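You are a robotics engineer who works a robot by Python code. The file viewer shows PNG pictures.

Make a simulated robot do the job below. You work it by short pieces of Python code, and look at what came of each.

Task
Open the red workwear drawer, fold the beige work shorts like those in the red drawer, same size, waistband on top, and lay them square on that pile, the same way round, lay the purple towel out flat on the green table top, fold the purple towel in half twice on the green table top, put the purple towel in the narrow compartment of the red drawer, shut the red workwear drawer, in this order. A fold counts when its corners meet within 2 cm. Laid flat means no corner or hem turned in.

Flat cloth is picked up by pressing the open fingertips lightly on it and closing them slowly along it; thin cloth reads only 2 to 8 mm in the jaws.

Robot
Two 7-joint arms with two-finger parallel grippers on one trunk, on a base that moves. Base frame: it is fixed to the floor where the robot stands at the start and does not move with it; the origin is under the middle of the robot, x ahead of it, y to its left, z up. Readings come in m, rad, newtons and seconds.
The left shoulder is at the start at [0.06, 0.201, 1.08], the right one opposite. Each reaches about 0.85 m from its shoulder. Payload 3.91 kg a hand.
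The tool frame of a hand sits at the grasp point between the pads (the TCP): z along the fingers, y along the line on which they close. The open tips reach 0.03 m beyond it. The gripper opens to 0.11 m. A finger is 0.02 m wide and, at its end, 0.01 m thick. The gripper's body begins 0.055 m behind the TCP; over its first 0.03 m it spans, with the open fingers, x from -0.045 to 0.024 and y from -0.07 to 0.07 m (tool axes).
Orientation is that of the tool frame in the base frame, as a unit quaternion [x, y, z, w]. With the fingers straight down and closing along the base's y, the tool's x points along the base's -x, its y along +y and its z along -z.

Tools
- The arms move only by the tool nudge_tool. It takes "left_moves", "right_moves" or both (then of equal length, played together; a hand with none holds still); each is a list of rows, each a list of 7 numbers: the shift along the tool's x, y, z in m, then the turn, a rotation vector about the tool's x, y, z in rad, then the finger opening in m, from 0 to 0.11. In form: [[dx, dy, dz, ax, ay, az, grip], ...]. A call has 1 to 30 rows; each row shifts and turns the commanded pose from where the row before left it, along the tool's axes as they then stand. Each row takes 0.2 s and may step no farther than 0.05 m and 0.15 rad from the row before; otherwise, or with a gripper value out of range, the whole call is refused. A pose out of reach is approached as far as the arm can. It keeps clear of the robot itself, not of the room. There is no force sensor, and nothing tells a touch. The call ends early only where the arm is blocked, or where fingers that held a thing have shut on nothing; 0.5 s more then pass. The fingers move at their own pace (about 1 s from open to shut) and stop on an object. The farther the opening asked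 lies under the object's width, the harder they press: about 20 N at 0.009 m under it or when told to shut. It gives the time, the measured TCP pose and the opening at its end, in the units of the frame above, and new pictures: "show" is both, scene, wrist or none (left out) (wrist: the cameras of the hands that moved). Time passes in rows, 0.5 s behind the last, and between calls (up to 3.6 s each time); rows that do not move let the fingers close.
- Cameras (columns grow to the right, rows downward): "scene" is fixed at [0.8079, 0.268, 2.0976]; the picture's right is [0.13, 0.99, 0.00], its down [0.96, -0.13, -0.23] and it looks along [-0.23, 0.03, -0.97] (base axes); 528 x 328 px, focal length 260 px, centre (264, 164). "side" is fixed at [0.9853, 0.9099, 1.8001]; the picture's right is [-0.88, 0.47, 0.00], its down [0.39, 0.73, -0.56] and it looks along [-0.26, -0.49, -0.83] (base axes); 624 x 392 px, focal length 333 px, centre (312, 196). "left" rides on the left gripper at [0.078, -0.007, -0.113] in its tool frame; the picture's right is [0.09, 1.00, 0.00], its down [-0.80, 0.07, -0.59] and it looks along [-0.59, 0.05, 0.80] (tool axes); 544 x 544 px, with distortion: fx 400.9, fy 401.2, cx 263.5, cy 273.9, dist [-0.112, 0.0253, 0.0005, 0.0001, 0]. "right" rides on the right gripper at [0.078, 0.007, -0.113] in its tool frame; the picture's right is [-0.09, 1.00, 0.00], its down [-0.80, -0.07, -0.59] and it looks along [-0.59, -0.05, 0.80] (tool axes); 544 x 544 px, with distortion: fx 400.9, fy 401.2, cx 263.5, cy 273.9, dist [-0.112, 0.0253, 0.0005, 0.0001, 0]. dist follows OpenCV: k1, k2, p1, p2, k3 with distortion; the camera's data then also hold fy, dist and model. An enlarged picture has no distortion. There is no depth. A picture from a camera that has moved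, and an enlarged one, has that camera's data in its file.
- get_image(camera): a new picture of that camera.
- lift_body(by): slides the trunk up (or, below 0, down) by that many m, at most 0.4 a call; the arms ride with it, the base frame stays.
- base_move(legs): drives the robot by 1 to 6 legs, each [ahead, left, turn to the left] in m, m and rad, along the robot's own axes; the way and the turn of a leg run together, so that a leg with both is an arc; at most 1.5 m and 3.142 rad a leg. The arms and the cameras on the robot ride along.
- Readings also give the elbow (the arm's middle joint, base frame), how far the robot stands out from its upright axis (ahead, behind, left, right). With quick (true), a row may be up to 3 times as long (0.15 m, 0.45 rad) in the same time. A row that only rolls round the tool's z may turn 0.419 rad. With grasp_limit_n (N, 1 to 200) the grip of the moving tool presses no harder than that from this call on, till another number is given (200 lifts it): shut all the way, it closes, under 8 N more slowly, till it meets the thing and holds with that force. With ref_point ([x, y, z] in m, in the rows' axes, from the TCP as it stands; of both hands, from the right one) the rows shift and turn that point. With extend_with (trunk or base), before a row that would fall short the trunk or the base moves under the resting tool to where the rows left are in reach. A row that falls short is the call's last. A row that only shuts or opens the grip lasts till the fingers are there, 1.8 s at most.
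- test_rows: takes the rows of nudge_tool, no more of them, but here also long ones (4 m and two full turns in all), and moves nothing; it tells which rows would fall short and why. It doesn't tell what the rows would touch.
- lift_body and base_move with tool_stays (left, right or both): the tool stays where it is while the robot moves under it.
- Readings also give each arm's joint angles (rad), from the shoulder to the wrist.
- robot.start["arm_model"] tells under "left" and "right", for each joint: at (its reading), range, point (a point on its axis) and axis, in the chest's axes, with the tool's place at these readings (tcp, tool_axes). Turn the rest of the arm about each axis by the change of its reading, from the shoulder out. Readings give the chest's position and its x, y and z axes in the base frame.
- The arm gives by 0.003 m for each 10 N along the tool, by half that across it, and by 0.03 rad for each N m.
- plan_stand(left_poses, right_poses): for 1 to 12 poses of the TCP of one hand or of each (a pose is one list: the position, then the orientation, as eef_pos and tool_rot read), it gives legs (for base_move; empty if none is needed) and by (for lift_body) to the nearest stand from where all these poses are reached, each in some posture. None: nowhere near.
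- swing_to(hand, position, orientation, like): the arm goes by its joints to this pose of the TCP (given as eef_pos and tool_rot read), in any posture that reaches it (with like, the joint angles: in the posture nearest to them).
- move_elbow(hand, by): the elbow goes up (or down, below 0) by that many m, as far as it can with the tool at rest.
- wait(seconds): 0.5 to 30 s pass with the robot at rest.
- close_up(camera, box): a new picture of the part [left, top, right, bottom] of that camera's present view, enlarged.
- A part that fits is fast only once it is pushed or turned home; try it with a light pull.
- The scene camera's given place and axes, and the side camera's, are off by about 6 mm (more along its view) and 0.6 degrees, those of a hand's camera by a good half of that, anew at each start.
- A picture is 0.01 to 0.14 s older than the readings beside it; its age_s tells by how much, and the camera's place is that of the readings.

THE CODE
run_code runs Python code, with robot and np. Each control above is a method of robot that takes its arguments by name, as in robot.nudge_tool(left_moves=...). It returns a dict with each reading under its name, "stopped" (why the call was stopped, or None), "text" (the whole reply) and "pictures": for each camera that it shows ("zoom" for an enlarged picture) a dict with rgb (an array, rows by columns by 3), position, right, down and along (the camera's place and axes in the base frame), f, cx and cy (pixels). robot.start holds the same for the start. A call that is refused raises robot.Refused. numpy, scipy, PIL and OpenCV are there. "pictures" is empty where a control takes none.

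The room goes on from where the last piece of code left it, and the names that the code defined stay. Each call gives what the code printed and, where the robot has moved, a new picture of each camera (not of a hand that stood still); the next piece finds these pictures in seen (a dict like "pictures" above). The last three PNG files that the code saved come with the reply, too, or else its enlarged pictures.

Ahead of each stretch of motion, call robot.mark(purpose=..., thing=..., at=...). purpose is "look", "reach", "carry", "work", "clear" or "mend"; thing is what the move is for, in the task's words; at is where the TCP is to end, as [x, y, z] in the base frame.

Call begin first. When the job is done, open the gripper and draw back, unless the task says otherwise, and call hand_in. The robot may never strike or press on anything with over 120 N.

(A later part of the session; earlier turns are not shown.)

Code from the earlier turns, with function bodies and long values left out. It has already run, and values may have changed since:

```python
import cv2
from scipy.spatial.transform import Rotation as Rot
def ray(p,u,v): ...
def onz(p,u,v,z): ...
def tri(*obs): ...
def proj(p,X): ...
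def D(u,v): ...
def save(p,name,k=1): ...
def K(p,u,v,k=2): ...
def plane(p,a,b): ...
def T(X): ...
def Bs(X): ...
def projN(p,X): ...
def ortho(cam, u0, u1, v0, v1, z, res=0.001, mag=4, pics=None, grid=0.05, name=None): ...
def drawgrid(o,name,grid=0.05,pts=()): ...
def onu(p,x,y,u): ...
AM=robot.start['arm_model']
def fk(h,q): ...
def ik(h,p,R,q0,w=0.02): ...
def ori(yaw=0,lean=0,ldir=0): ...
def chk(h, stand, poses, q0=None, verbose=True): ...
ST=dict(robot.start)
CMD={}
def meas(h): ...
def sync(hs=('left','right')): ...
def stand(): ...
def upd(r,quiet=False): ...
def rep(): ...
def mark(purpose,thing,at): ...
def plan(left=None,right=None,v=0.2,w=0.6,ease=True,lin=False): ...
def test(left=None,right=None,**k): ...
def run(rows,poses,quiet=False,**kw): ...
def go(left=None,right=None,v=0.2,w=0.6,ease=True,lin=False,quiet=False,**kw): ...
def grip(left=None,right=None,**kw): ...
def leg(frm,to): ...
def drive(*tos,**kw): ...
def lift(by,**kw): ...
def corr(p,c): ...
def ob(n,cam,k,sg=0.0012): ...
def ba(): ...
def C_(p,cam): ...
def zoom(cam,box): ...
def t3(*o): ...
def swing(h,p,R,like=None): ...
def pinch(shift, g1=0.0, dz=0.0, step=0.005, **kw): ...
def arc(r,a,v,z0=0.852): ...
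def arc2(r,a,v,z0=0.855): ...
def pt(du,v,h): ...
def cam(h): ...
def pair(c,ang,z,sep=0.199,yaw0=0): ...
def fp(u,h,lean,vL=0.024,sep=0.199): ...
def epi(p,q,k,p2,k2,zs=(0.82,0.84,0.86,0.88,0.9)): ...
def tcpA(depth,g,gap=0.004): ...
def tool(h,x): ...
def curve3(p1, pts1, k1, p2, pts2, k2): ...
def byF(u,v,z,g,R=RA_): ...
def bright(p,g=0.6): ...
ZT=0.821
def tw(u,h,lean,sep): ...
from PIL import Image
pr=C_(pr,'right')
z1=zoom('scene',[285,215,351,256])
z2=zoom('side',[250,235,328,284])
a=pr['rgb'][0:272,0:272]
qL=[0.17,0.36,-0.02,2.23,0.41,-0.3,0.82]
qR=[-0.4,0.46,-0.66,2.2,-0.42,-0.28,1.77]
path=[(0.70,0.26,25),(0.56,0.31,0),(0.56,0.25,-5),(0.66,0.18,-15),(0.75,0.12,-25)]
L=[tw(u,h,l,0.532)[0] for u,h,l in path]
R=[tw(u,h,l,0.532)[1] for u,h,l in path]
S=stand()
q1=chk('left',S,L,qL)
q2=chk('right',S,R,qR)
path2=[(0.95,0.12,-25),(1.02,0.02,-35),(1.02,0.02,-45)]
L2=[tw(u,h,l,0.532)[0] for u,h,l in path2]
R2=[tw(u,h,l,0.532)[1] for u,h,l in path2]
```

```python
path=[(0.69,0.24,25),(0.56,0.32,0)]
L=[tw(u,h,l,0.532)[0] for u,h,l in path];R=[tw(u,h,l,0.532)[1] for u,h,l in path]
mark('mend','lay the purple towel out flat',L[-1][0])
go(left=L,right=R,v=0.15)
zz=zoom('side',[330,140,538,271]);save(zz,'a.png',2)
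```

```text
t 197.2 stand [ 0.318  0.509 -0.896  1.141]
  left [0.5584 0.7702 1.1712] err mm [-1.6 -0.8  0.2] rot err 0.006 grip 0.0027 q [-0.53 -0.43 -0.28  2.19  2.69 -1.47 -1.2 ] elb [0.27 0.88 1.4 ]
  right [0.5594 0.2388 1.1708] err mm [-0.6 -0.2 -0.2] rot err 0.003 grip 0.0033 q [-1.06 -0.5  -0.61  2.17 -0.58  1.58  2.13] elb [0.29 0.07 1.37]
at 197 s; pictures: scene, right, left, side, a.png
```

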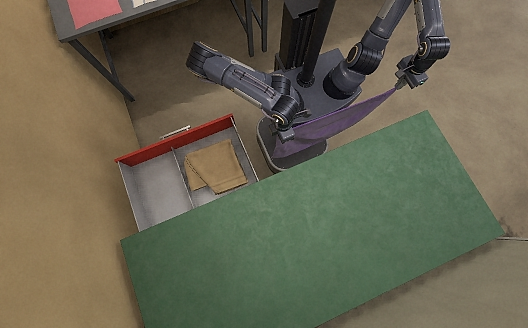

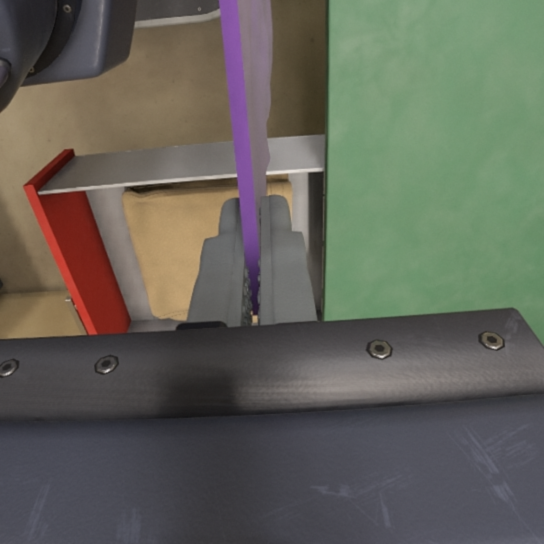

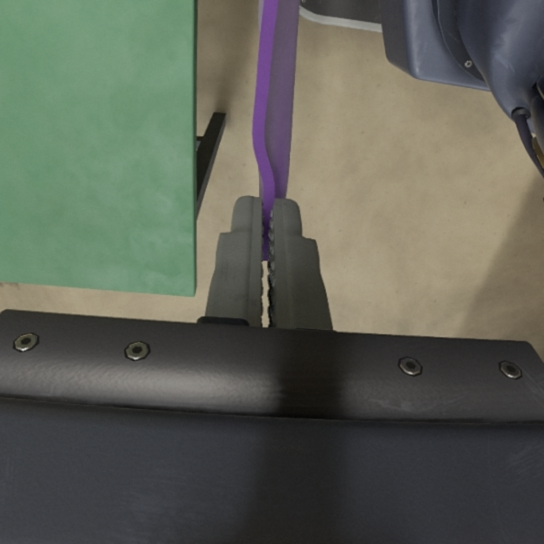

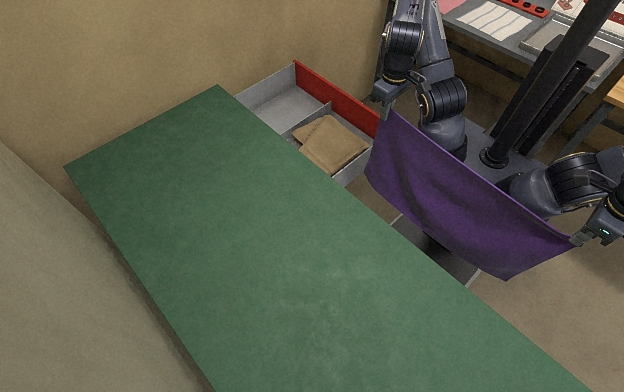

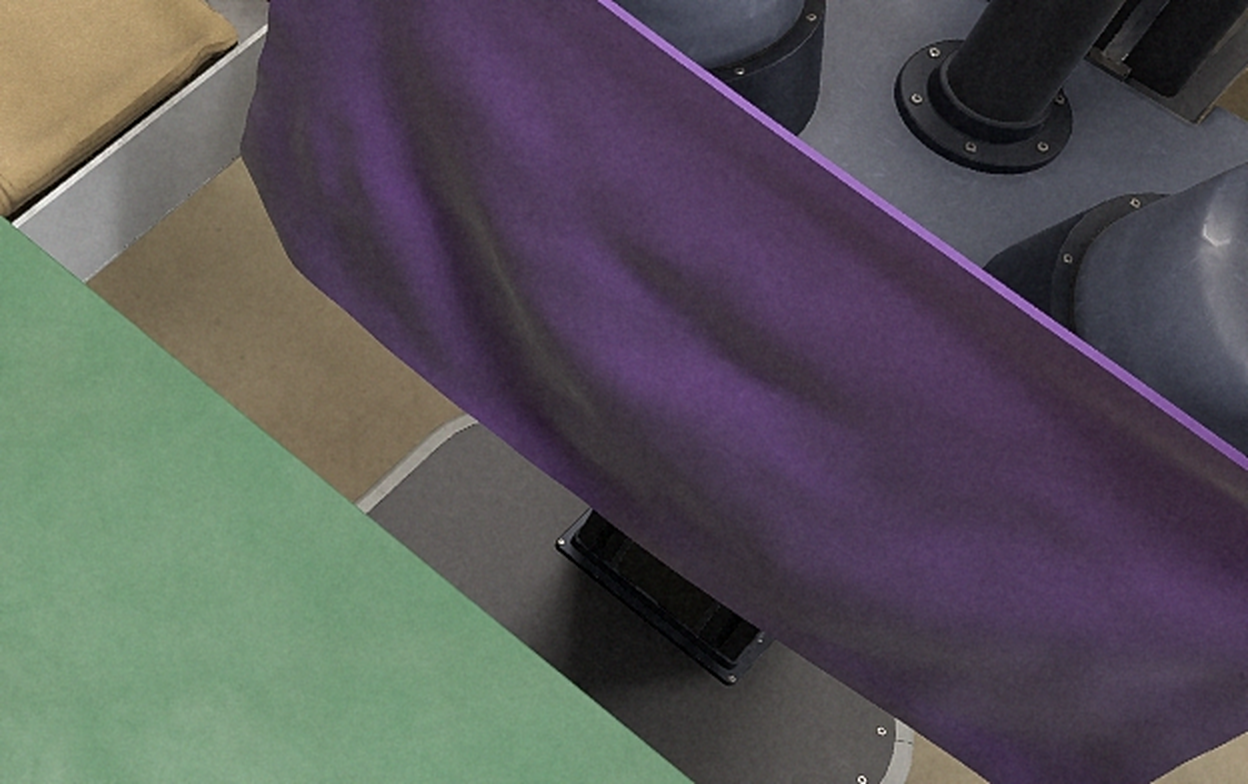

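```python
path=[(0.575,0.25,-3),(0.66,0.19,-15),(0.76,0.125,-25)]
L=[tw(u,h,l,0.532)[0] for u,h,l in path];R=[tw(u,h,l,0.532)[1] for u,h,l in path]
print(test(L,R)['text'])
path2=path+[(0.82,0.06,-35)]
L2=[tw(u,h,l,0.532)[0] for u,h,l in path2];R2=[tw(u,h,l,0.532)[1] for u,h,l in path2]
print(test(L2,R2)['text'])
q1=chk('left',stand(),L2,ST['left_joint angles'])
```

```text
10 rows: every row is in reach
every row is in reach
12 rows: every row is in reach
every row is in reach
   [0.577 0.771 1.101] err 0.000 [-0.47 -0.21 -0.43  2.28  2.67 -1.17 -1.28] elbow [0.32 0.85 1.44] wrist(chest) [0.27 0.27 0.17]
   [0.668 0.771 1.04 ] err 0.000 [-0.17  0.34 -0.31  1.97  2.84 -1.1  -1.47] elbow [0.49 0.8  1.45] wrist(chest) [0.4  0.27 0.1 ]
   [0.773 0.771 0.973] err 0.000 [ 0.05  0.8  -0.12  1.46  2.84 -1.31 -1.48] elbow [0.62 0.8  1.36] wrist(chest) [0.54 0.27 0.02]
   [0.837 0.771 0.906] err 0.000 [ 0.12  1.2  -0.08  0.92  2.84 -1.61 -1.54] elbow [0.69 0.78 1.24] wrist(chest) [ 0.63  0.27 -0.07]
at 201 s; pictures: scene, side
```

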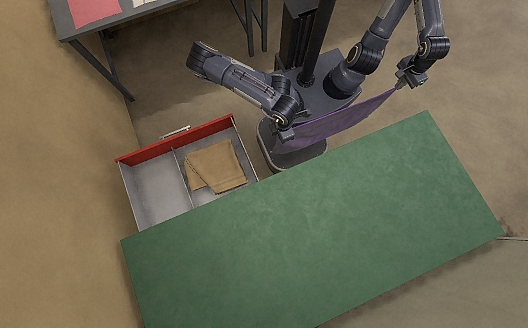

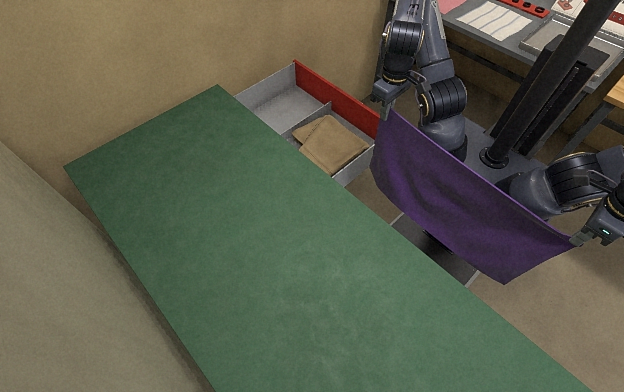

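```python
mark('work','lay the purple towel out flat',tw(1.0,0.02,-35,0.532)[0][0])
go(left=L,right=R,v=0.17)
drive((0.495,0.505,0))
print(CMD['left'][0],CMD['right'][0])
zs=zoom('scene',[260,100,460,224]);save(zs,'a.png',2)
```

```text
t 204.7 stand [ 0.318  0.509 -0.896  1.141]
  left [0.7733 0.7713 0.973 ] err mm [ 0.6  0.3 -0.2] rot err 0.004 grip 0.0027 q [ 0.1   0.77 -0.05  1.5   2.79 -1.3  -1.44] elb [0.62 0.81 1.36]
  right [0.7733 0.2395 0.9726] err mm [ 0.6  0.5 -0.6] rot err 0.002 grip 0.0033 q [-0.38  0.96 -0.8   1.46  0.2   1.28  1.26] elb [0.64 0.33 1.36]
t 206.7 stand [0.495 0.507 0.136 1.141]
  left [0.9448 0.7743 0.9727] err mm [0. 0. 0.] rot err 0.000 grip 0.0027 q [ 0.1   0.77 -0.05  1.5   2.79 -1.3  -1.44] elb [0.79 0.81 1.36]
  right [0.953  0.2427 0.9727] err mm [0. 0. 0.] rot err 0.000 grip 0.0033 q [-0.38  0.96 -0.8   1.46  0.2   1.29  1.26] elb [0.81 0.33 1.36]
[0.9448 0.7743 0.9727] [0.953  0.2427 0.9727]
at 207 s; pictures: scene, right, left, side, a.png
```

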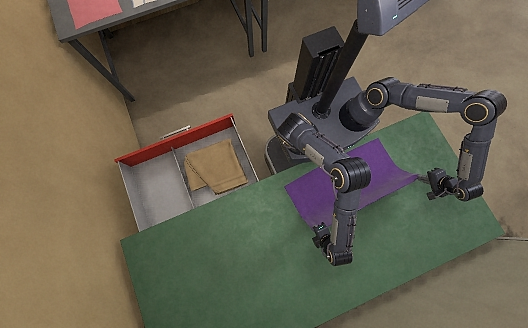

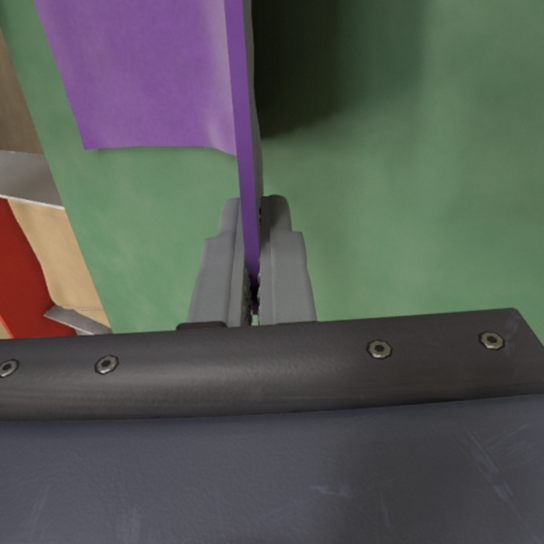

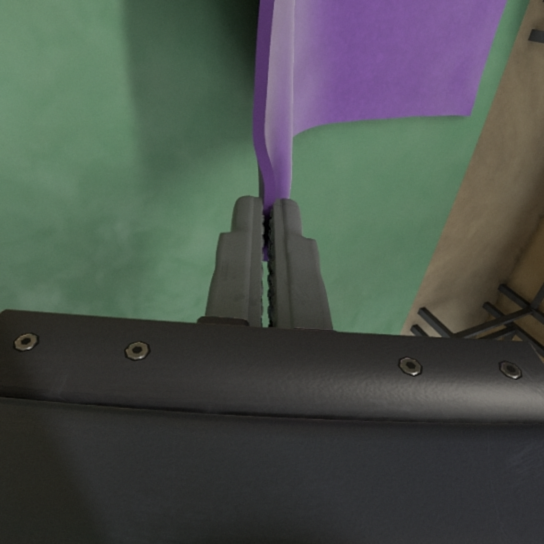

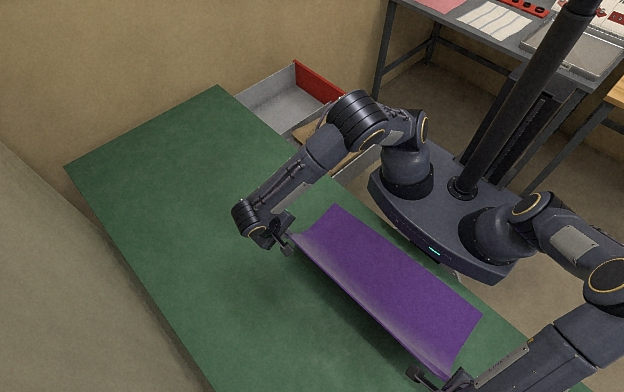

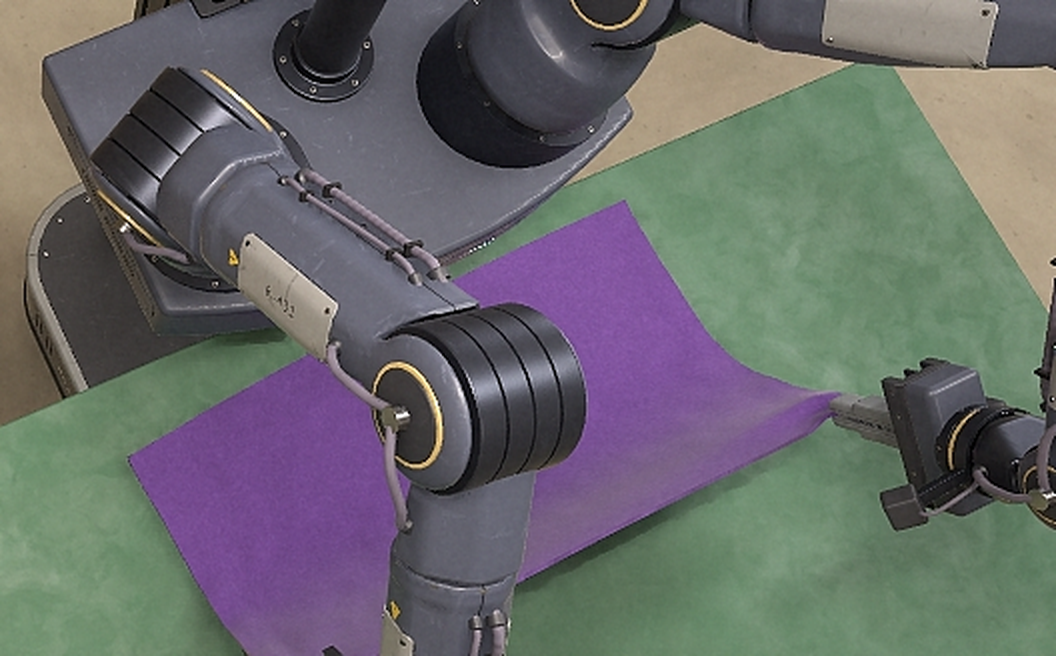

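```python
print(T(onz(*K(zs,127,457),0.825)),T(onz(*K(zs,625,200),0.825)))
print(T(onz(*K(cam('right'),84,150,1),0.825)),T(onz(*K(cam('left'),471,116,1),0.825)))
zl=zoom('left',[180,120,360,300]);zr=zoom('right',[165,140,345,320])
Image.fromarray(np.hstack([zl['rgb'],zr['rgb']])).save('a.png')
path=[(0.975,0.06,-31),(1.005,0.022,-35)]
L=[tw(u,h,l,0.532)[0] for u,h,l in path];R=[tw(u,h,l,0.532)[1] for u,h,l in path]
print(test(L,R)['text'])
```

```text
[0.7095 0.2121 0.825 ] [0.6753 0.767  0.825 ]
[0.7044 0.2107 0.825 ] [0.6716 0.7679 0.825 ]
6 rows: every row is in reach
every row is in reach
at 207 s; pictures: scene, side, a.png
```

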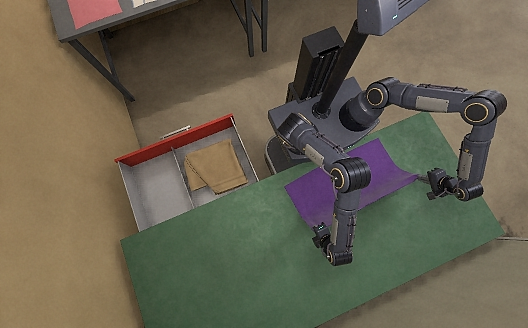

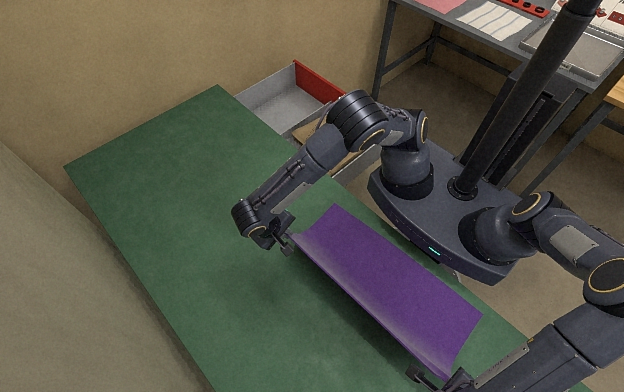

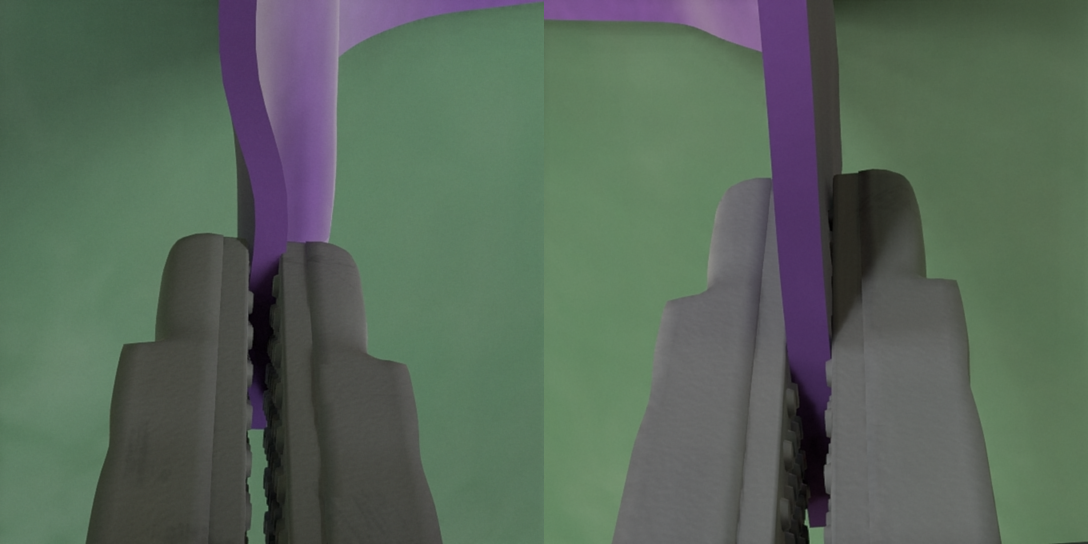

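```python
def tp(h,u,v,ht,lean,g=None):
    R_=ori(90 if h=='left' else -90,lean,0)
    return (np.array([u,v,ZT+ht])-R_[:,2]*0.03,R_,g)
uL,uR=1.006,1.020;vL,vR=0.7755,0.2435
L=[tp('left',uL-0.028,vL,0.06,-30),tp('left',uL,vL,0.018,-32)]
R=[tp('right',uR-0.028,vR,0.06,-30),tp('right',uR,vR,0.018,-32)]
L2=[tp('left',uL+0.025,vL,0.013,-22),tp('left',uL+0.055,vL,0.011,-15),tp('left',uL+0.06,vL,0.06,-8)]
R2=[tp('right',uR+0.03,vR,0.013,-22),tp('right',uR+0.065,vR,0.011,-12),tp('right',uR+0.07,vR,0.06,-5)]
print(test(L+L2,R+R2)['text'])
go(left=L,right=R,v=0.12)
O=ortho('scene',0.62,1.12,0.12,0.88,0.825,res=0.0008,name='a.png')
```

```text
10 rows: every row is in reach
every row is in reach
t 208.8 stand [0.495 0.506 0.136 1.14 ]
  left [1.022  0.7752 0.865 ] err mm [ 0.1 -0.3  0.6] rot err 0.002 grip 0.0027 q [ 0.29  1.26  0.26  0.92  2.52 -1.56 -1.41] elb [0.87 0.82 1.2 ]
  right [1.0352 0.2441 0.8646] err mm [-0.7  0.6  0.2] rot err 0.006 grip 0.0033 q [-0.11  1.39 -0.7   0.83  0.27  1.53  1.35] elb [0.89 0.31 1.21]
at 209 s; pictures: scene, right, left, side, a.png
```

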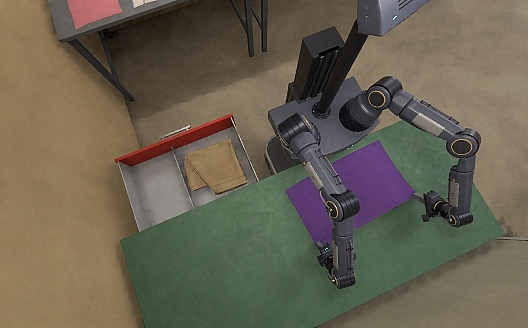

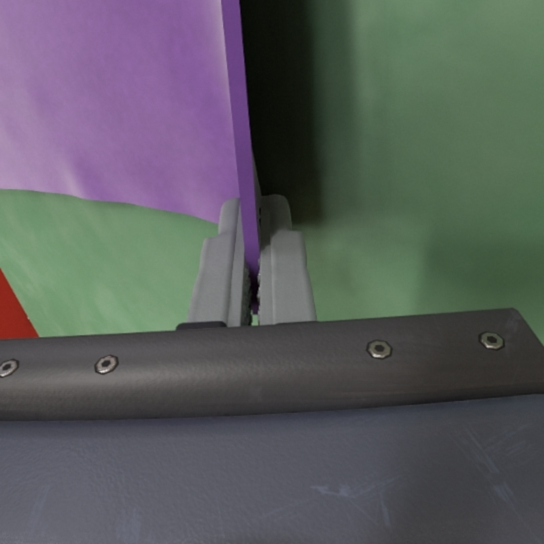

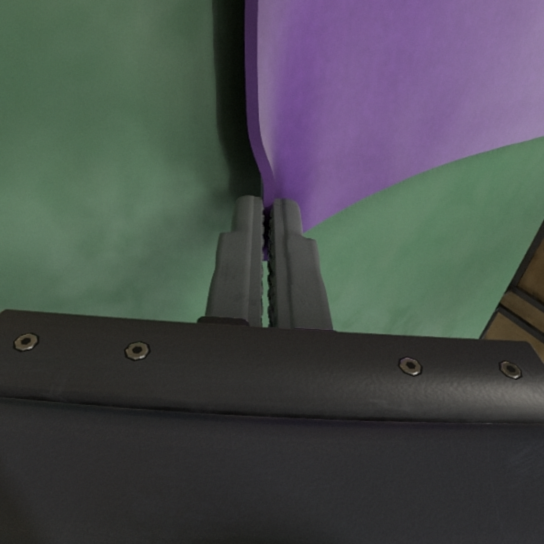

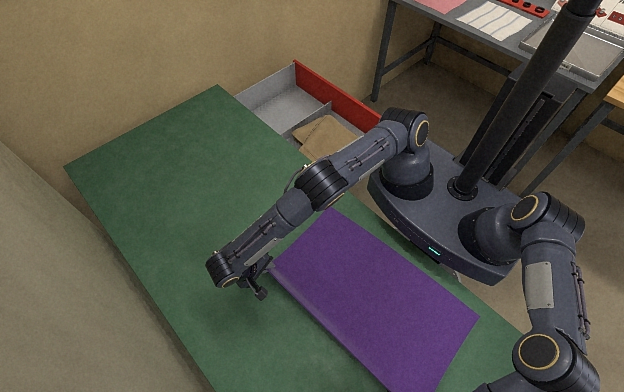

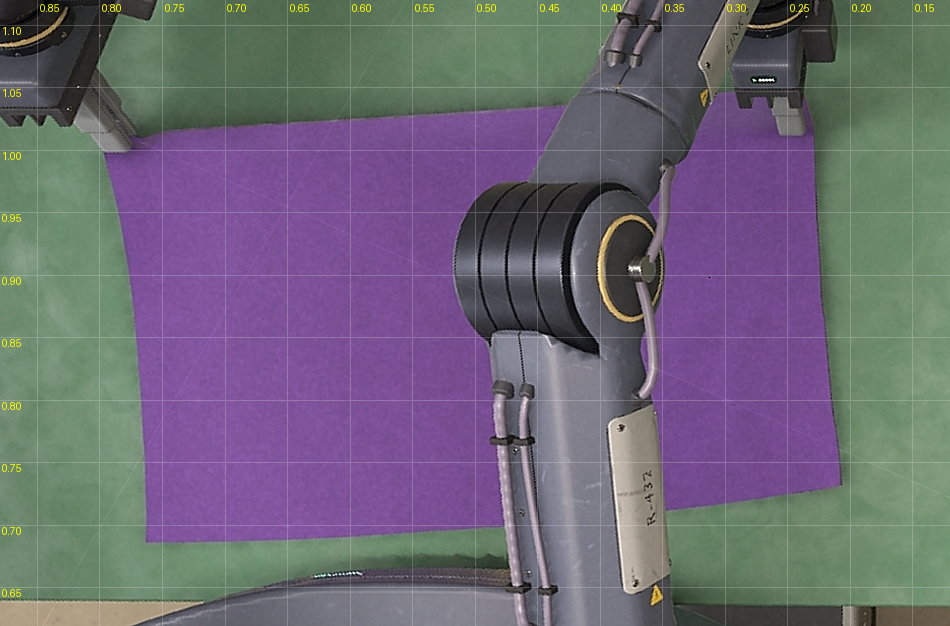

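```python
mark('clear','purple towel',L2[-1][0])
grip(left=0.026,right=0.026)
go(left=L2,right=R2,v=0.1)
O=ortho('scene',0.62,1.12,0.12,0.88,0.825,res=0.0008,name='a.png')
```

```text
t 210.3 stand [0.495 0.506 0.136 1.14 ]
  left [1.0215 0.7748 0.8643] err mm [-0.4 -0.7 -0.1] rot err 0.003 grip 0.0255 q [ 0.29  1.26  0.26  0.92  2.52 -1.56 -1.41] elb [0.87 0.82 1.2 ]
  right [1.0353 0.2436 0.8646] err mm [-0.6  0.1  0.2] rot err 0.004 grip 0.0261 q [-0.1   1.4  -0.7   0.82  0.27  1.55  1.34] elb [0.89 0.31 1.21]
t 212.9 stand [0.495 0.506 0.136 1.14 ]
  left [1.0699 0.7739 0.9107] err mm [-0.3 -1.6 -0. ] rot err 0.004 grip 0.0255 q [ 0.3   1.03  0.3   1.17  2.46 -1.17 -1.33] elb [0.84 0.84 1.27]
  right [1.092  0.2435 0.9113] err mm [-0.6  0.   0.4] rot err 0.005 grip 0.0261 q [-0.22  1.16 -0.7   1.1   0.31  1.07  1.3 ] elb [0.86 0.32 1.29]
at 213 s; pictures: scene, right, left, side, a.png
```

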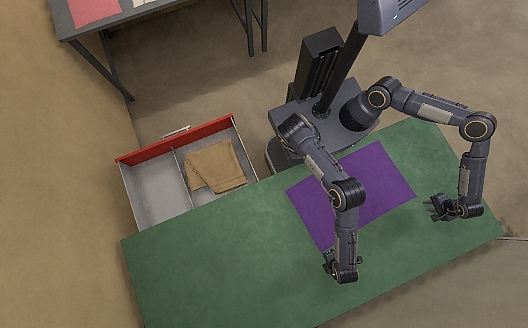

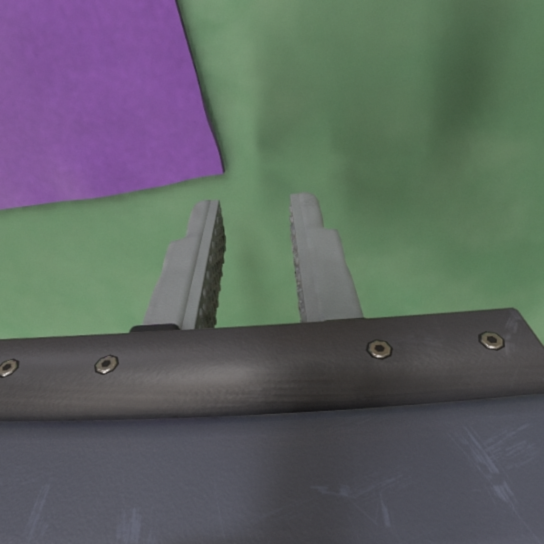

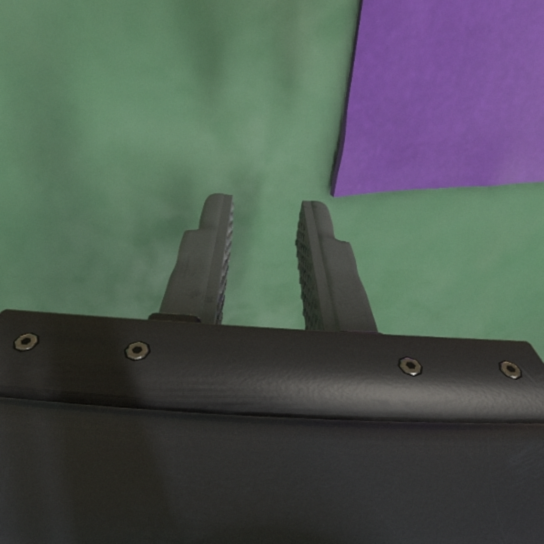

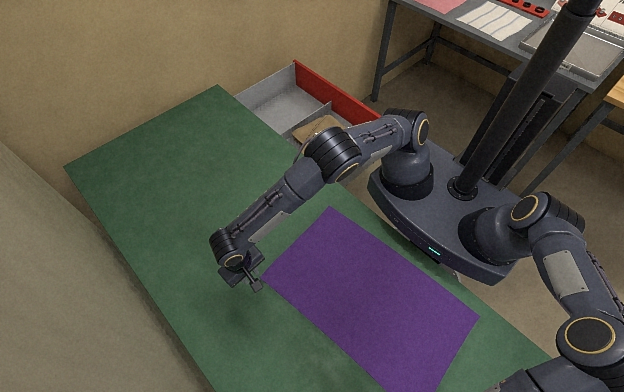

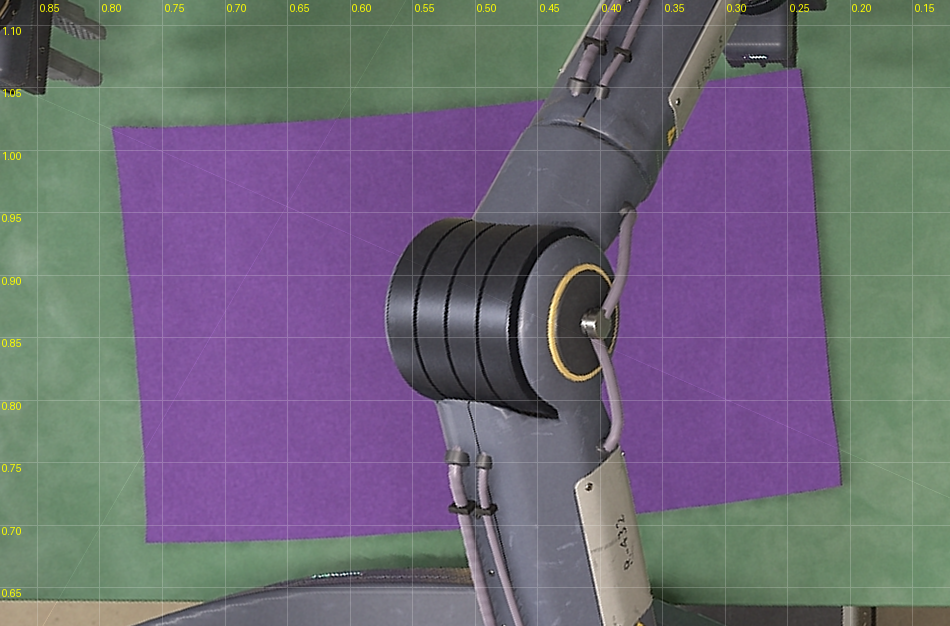

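```python
OS=O
OD=ortho('side',0.62,1.12,0.12,0.88,0.825,res=0.0008,name='b.png')
def purple(rgb):
    r,g,b=[rgb[...,i].astype(float) for i in range(3)]
    return (b-g>18)&(r-g>8)
def outline(O):
    m=purple(cv2.GaussianBlur(O['rgb'],(0,0),1.0)).astype(np.uint8)
    m=cv2.morphologyEx(m,cv2.MORPH_OPEN,np.ones((3,3)))
    n,lab,st,_=cv2.connectedComponentsWithStats(m);keep=[i for i in range(1,n) if st[i,4]>2000]
    m=np.isin(lab,keep);r,c=np.nonzero(m)
    return np.c_[O['u1']-r*O['res'],O['v1']-c*O['res']]
def corners(O,ang=0):
    P=outline(O);out={}
    for nm,a in(('farL',45),('nearL',135),('nearR',225),('farR',315)):
        d=np.array([np.cos(np.radians(a+ang)),np.sin(np.radians(a+ang))]);out[nm]=P[np.argmax(P@d)].round(4)
    return out
print(corners(OS));print(corners(OD))
print(T(onz(*K(cam('right'),224,172,1),0.825)),T(onz(*K(cam('left'),334,196,1),0.825)))
P=outline(OD)
for v in (0.25,0.35,0.45,0.5,0.55,0.65,0.75):
    s=P[abs(P[:,1]-v)<0.001];s2=outline(OS);s2=s2[abs(s2[:,1]-v)<0.001]
    print(v,s[:,0].min().round(4),s[:,0].max().round(4),(s2[:,0].min().round(4),s2[:,0].max().round(4)) if len(s2) else None)
```

```text
{'farL': array([1.0184, 0.7896]), 'nearL': array([0.6872, 0.7632]), 'nearR': array([0.7328, 0.208 ]), 'farR': array([1.0648, 0.2408])}
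{'farL': array([1.0208, 0.6992]), 'nearL': array([0.6864, 0.764 ]), 'nearR': array([0.7312, 0.2072]), 'farR': array([1.0648, 0.2416])}
[1.0665 0.2415 0.825 ] [1.0179 0.7911 0.825 ]
0.25 0.7248 1.0648 (np.float64(0.7256), np.float64(1.0648))
0.35 0.7128 1.052 (np.float64(0.712), np.float64(0.9904))
0.45 0.7024 1.0408 (np.float64(1.0296), np.float64(1.04))
0.5 0.6992 1.0352 (np.float64(0.948), np.float64(1.0344))
0.55 0.696 1.0312 (np.float64(0.6952), np.float64(1.0296))
0.65 0.6896 1.0232 (np.float64(0.6888), np.float64(1.0224))
0.75 0.6872 0.9688 (np.float64(0.6864), np.float64(1.0184))
at 213 s; pictures: b.png
```

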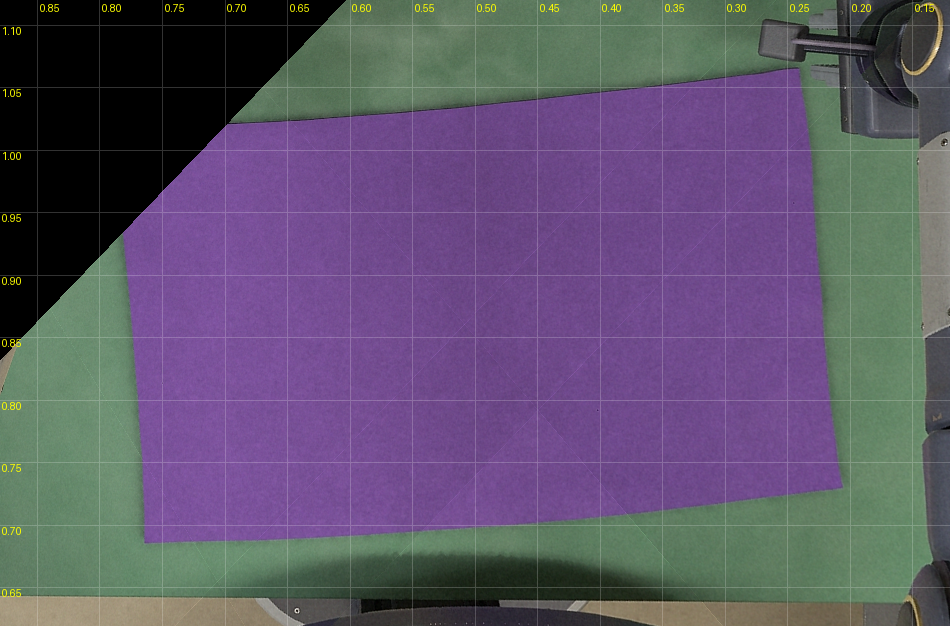

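```python
def segd(a0,a1,b0,b1):
    s=np.linspace(0,1,15)[:,None];A=a0+(a1-a0)*s;B=b0+(b1-b0)*s
    return np.linalg.norm(A[:,None]-B[None],axis=2).min()
QN={'left':[0.2,0.6,0.1,1.6,-0.3,1.0,0.2],'right':[-0.3,0.6,-0.3,1.6,-0.2,1.0,0.3]}
def both(S,LP,RP,q0=None,verbose=True):
    Rb=Rot.from_euler('z',S[2],degrees=True).as_matrix();c=np.array([S[0],S[1],S[3]])
    q=dict(q0 or QN);worst=9;we=0
    for (pl_,Rl,*_),(pr_,Rr,*_) in zip(LP,RP):
        P={};E=[]
        for h,p_,R_ in(('left',pl_,Rl),('right',pr_,Rr)):
            pc=Rb.T@(np.array(p_)-c);q[h],e=ik(h,pc,Rb.T@R_,np.array(q[h]));pts=fk(h,q[h])[2];P[h]=[pts[1],pts[3],pts[5],pc];E.append(e)
        d=min(segd(P['left'][i],P['left'][i+1],P['right'][j],P['right'][j+1]) for i in range(3) for j in range(3))
        worst=min(worst,d);we=max(we,*E)
        if verbose: print('   d %.3f'%d,'err',np.round(E,3),'qL',np.round(q['left'],2),'qR',np.round(q['right'],2))
    return worst,we
A1=4.7;ev=np.array([-np.sin(np.radians(A1)),np.cos(np.radians(A1)),0]);eu=np.array([np.cos(np.radians(A1)),np.sin(np.radians(A1)),0])
PN=np.array([0.745,0.489,0]);PF=np.array([0.989,0.511,0])
def f1(s,h,yawF=0): return (PF+ev*s+[0,0,ZT+0.03+h],ori(A1+yawF)),(PN+ev*s+[0,0,ZT+0.03+h],ori(A1))
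for S in [(0.42,0.505,0),(0.43,0.60,-15),(0.45,0.65,-25),(0.47,0.70,-35)]:
    for sgn in (1,-1):
        keys=[f1(0,0),f1(0.06*sgn,0.15),f1(0.12*sgn,0.28),f1(0.0,0.17),f1(-0.16*sgn,0.02)]
        print(S,sgn,both((*S,1.14),[k[0] for k in keys],[k[1] for k in keys],verbose=False))
```

```text
(0.42, 0.505, 0) 1 (np.float64(0.11583573540980589), np.float64(4.721661531668834e-07))
(0.42, 0.505, 0) -1 (np.float64(0.14948399190110492), np.float64(5.709185913144326e-07))
(0.43, 0.6, -15) 1 (np.float64(0.15572529532061366), np.float64(4.635077040817886e-07))
(0.43, 0.6, -15) -1 (np.float64(0.1687531292530903), np.float64(3.1991095908207786e-07))
(0.45, 0.65, -25) 1 (np.float64(0.17616648769253174), np.float64(1.8025269925104173e-07))
(0.45, 0.65, -25) -1 (np.float64(0.17446091108382936), np.float64(1.173018382576426e-07))
(0.47, 0.7, -35) 1 (np.float64(0.19357487185001462), np.float64(1.1799078019278733e-07))
(0.47, 0.7, -35) -1 (np.float64(0.18300730420346842), np.float64(7.439904515693949e-08))
at 213 s; pictures: none, as the robot has not moved
```

```python
A1=5.1;ev=np.array([-np.sin(np.radians(A1)),np.cos(np.radians(A1)),0]);eu=np.array([np.cos(np.radians(A1)),np.sin(np.radians(A1)),0])
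PN=np.array([0.745,0.486,0]);PF=np.array([0.989,0.508,0])
mark('reach','purple towel, middle line',PN+[0,0,0.851])
drive((0.42,0.505,0))
Rr=[([0.90,0.36,0.94],ori(-45),0.05),(PN+[0,0,0.90],ori(A1),0.07)]
Ll=[([0.98,0.75,0.97],None,0.05),([0.97,0.70,1.02],ori(75),0.07)]
r=test(Ll,Rr)
```

```text
t 214.3 stand [ 0.419  0.503 -0.38   1.14 ]
  left [0.9968 0.7713 0.9119] err mm [0. 0. 0.] rot err 0.000 grip 0.0255 q [ 0.3   1.03  0.3   1.17  2.46 -1.17 -1.33] elb [0.76 0.84 1.27]
  right [1.017  0.2396 0.9121] err mm [0. 0. 0.] rot err 0.000 grip 0.0261 q [-0.22  1.16 -0.7   1.1   0.31  1.06  1.3 ] elb [0.78 0.31 1.29]
16 rows: every row is in reach
at 214 s; pictures: scene, right, left, side
```

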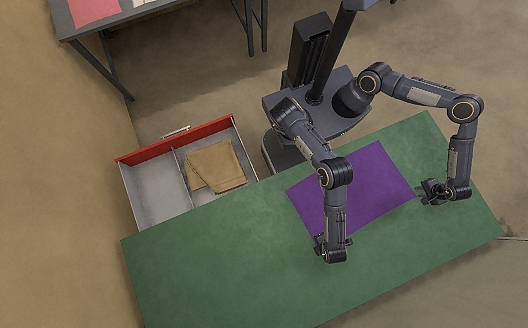

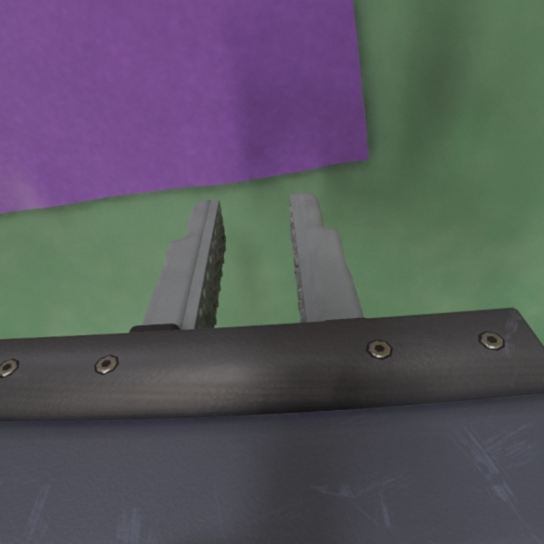

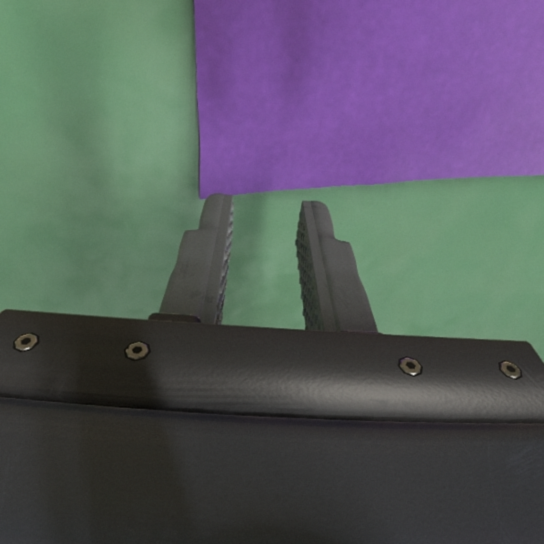

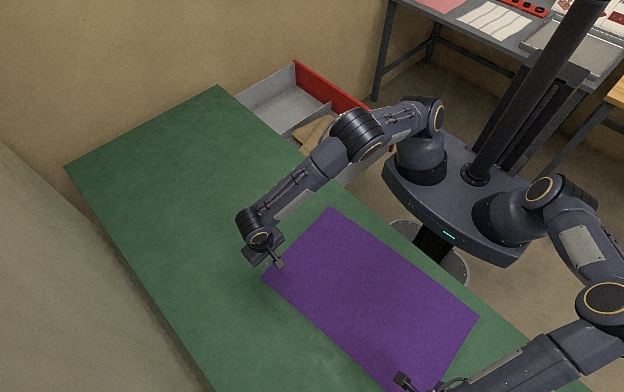

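```python
go(left=Ll,right=Rr,v=0.22,w=0.7)
S=stand()
q=chk('left',S,[(PF+[0,0,0.94],ori(A1))],[0.1,0.9,0.3,1.3,-0.4,1.1,0.1])
swing('left',PF+[0,0,0.94],ori(A1),like=q)
keys=[f1(0,0),f1(-0.06,0.15),f1(-0.12,0.29),f1(0.0,0.18),f1(0.16,0.02)]
r=test([k[0] for k in keys],[k[1] for k in keys])
```

```text
t 217.6 stand [ 0.42   0.503 -0.38   1.14 ]
  left [0.971  0.7002 1.0199] err mm [ 1.   0.2 -0.1] rot err 0.005 grip 0.0696 q [ 0.21  0.77  0.43  1.42  2.43 -1.16 -1.35] elb [0.72 0.83 1.35]
  right [0.7454 0.4865 0.8998] err mm [ 0.4  0.5 -0.2] rot err 0.003 grip 0.0702 q [-0.84  0.93 -0.32  2.11 -0.09  0.34  0.61] elb [0.66 0.42 1.4 ]
   [0.989 0.508 0.94 ] err 0.000 [-0.29  1.14  0.09  1.15 -0.49  1.03  0.72] elbow [0.77 0.67 1.3 ] wrist(chest) [0.57 0.01 0.  ]
t 221.7 stand [ 0.42   0.503 -0.38   1.141]
  left [0.9895 0.5082 0.9404] err mm [0.5 0.2 0.4] rot err 0.005 grip 0.0696 q [-0.31  1.12  0.07  1.19 -0.47  1.01  0.73] elb [0.77 0.67 1.31]
  right [0.7454 0.4859 0.8998] err mm [ 0.4 -0.1 -0.2] rot err 0.002 grip 0.0702 q [-0.84  0.93 -0.32  2.11 -0.09  0.34  0.61] elb [0.66 0.42 1.4 ]
24 rows: every row is in reach
at 222 s; pictures: scene, right, left, side
```

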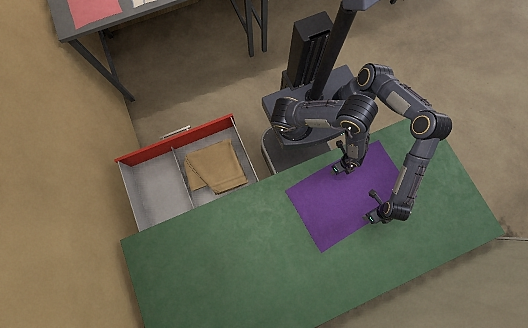

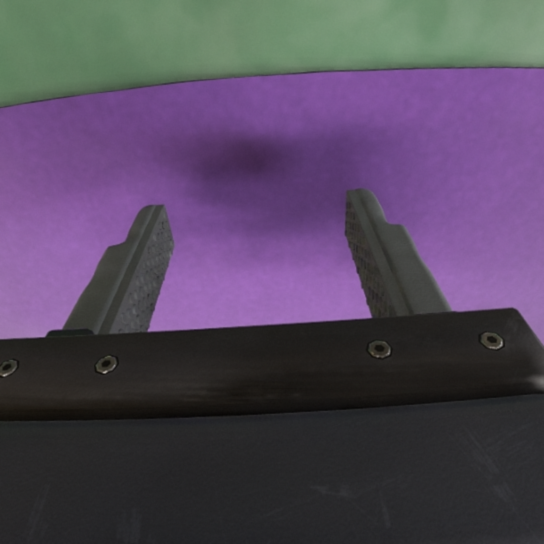

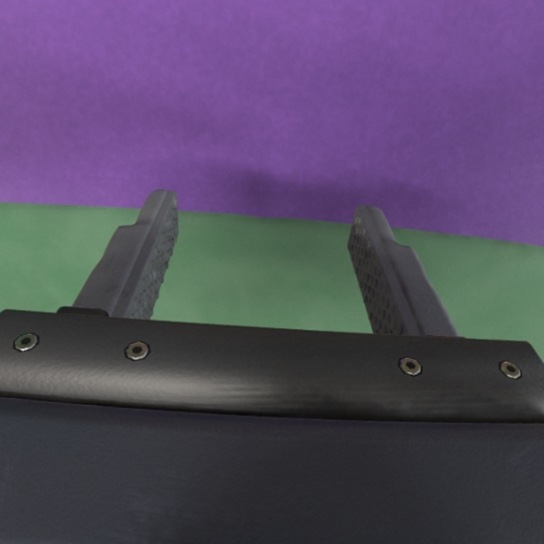

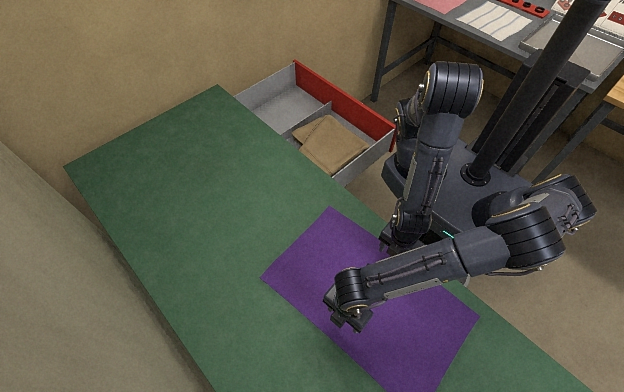

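```python
mark('reach','purple towel, middle line',PF+[0,0,0.8515])
go(left=[(PF+[0,0,0.87],ori(A1)),(PF+[0,0,0.8515],)],right=[(PN+[0,0,0.868],ori(A1)),(PN+[0,0,0.8515],)],v=[0.15,0.05])
pinch({'left':(0,0),'right':(0,0)})
O=ortho('scene',0.62,1.12,0.12,0.88,0.825,res=0.0008,name='a.png');print(corners(O))
```

```text
t 223.4 stand [ 0.42   0.503 -0.38   1.141]
  left [0.9889 0.5077 0.8539] err mm [-0.1 -0.3  2.4] rot err 0.005 grip 0.0696 q [-0.28  1.29  0.03  1.15 -0.48  0.87  0.73] elb [0.8  0.65 1.26]
  right [0.7453 0.4863 0.8535] err mm [0.3 0.3 2. ] rot err 0.003 grip 0.0702 q [-0.79  1.08 -0.3   2.08 -0.08  0.21  0.6 ] elb [0.69 0.44 1.36]
t 233.7 stand [ 0.42   0.503 -0.38   1.141]
  left [0.9896 0.5075 0.854 ] err mm [ 0.6 -0.5  2.5] rot err 0.003 grip 0.0063 q [-0.28  1.29  0.03  1.15 -0.48  0.87  0.73] elb [0.8  0.65 1.26]
  right [0.7456 0.4864 0.8536] err mm [0.6 0.4 2.1] rot err 0.005 grip 0.0072 q [-0.79  1.08 -0.3   2.08 -0.08  0.21  0.6 ] elb [0.69 0.44 1.36]
{'farL': array([0.864 , 0.7424]), 'nearL': array([0.6872, 0.7312]), 'nearR': array([0.728 , 0.2392]), 'farR': array([1.0608, 0.2688])}
at 234 s; pictures: scene, right, left, side, a.png
```

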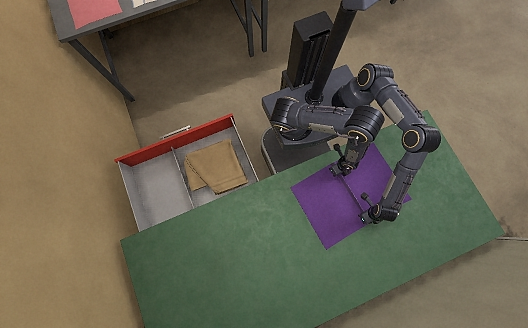

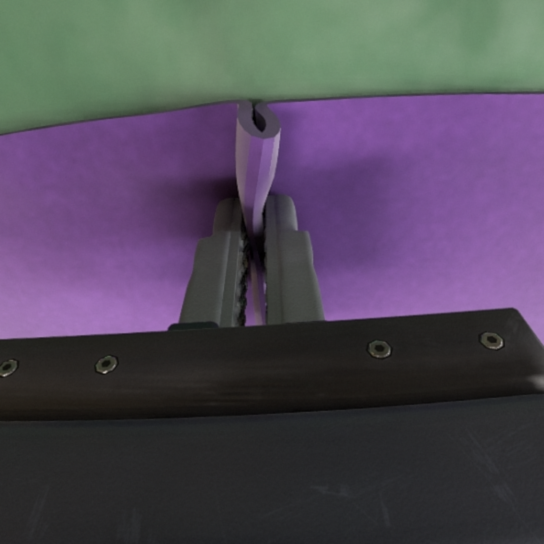

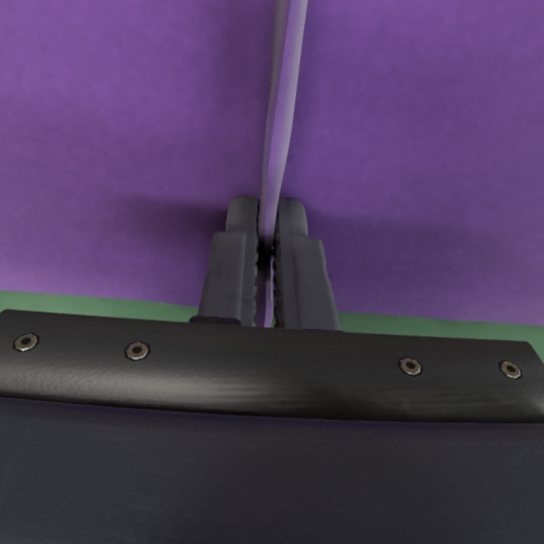

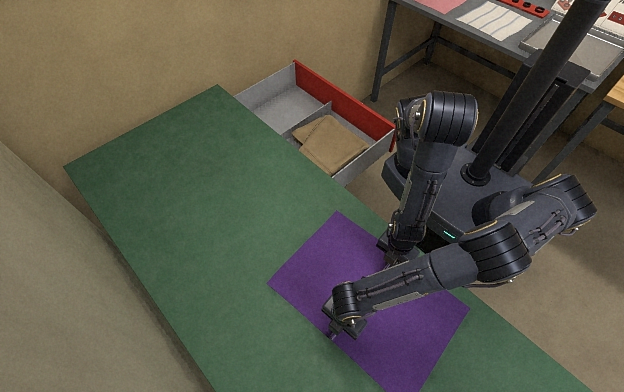

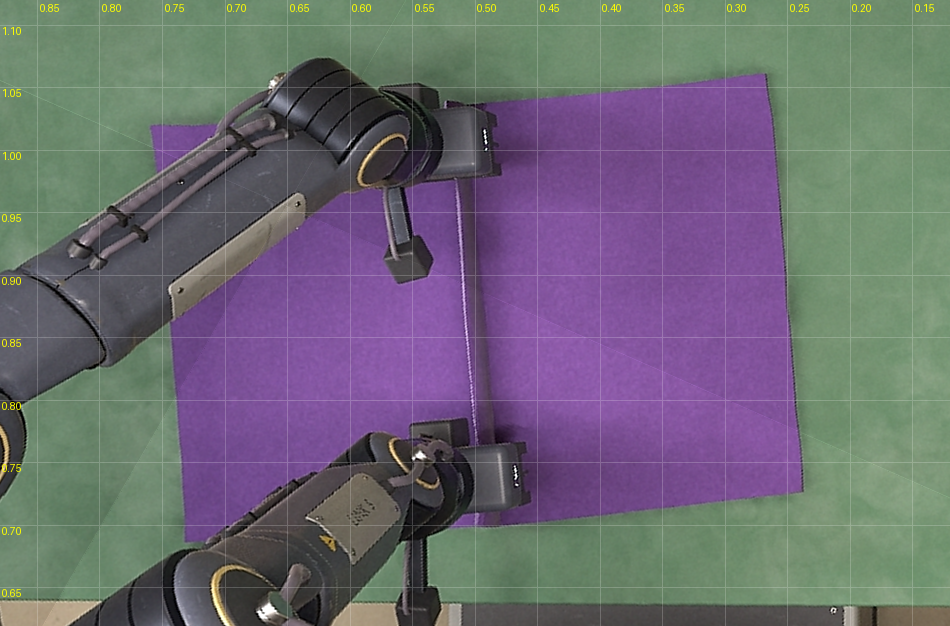

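```python
mark('work','fold the purple towel in half',f1(0.16,0.025)[0][0])
keys=[f1(-0.005,0.03),f1(-0.07,0.14),f1(-0.11,0.23),f1(-0.11,0.268)]
go(left=[k[0] for k in keys],right=[k[1] for k in keys],v=[0.1,0.15,0.13,0.07])
zz=zoom('side',[230,180,450,318]);save(zz,'a.png',2)
zs=zoom('scene',[280,130,430,223]);save(zs,'b.png',2)
```

```text
t 237.8 stand [ 0.42   0.503 -0.38   1.141]
  left [0.9991 0.3986 1.1191] err mm [0.4 0.1 0.1] rot err 0.005 grip 0.0063 q [-0.57  1.19  0.09  0.57 -0.37  1.6   0.74] elb [0.75 0.59 1.32]
  right [0.7559 0.3769 1.1178] err mm [ 1.1  0.4 -1.2] rot err 0.003 grip 0.0069 q [-0.88  0.18 -0.46  2.06 -0.27  1.08  0.48] elb [0.52 0.23 1.47]
at 239 s; pictures: scene, right, left, side, a.png, b.png
```

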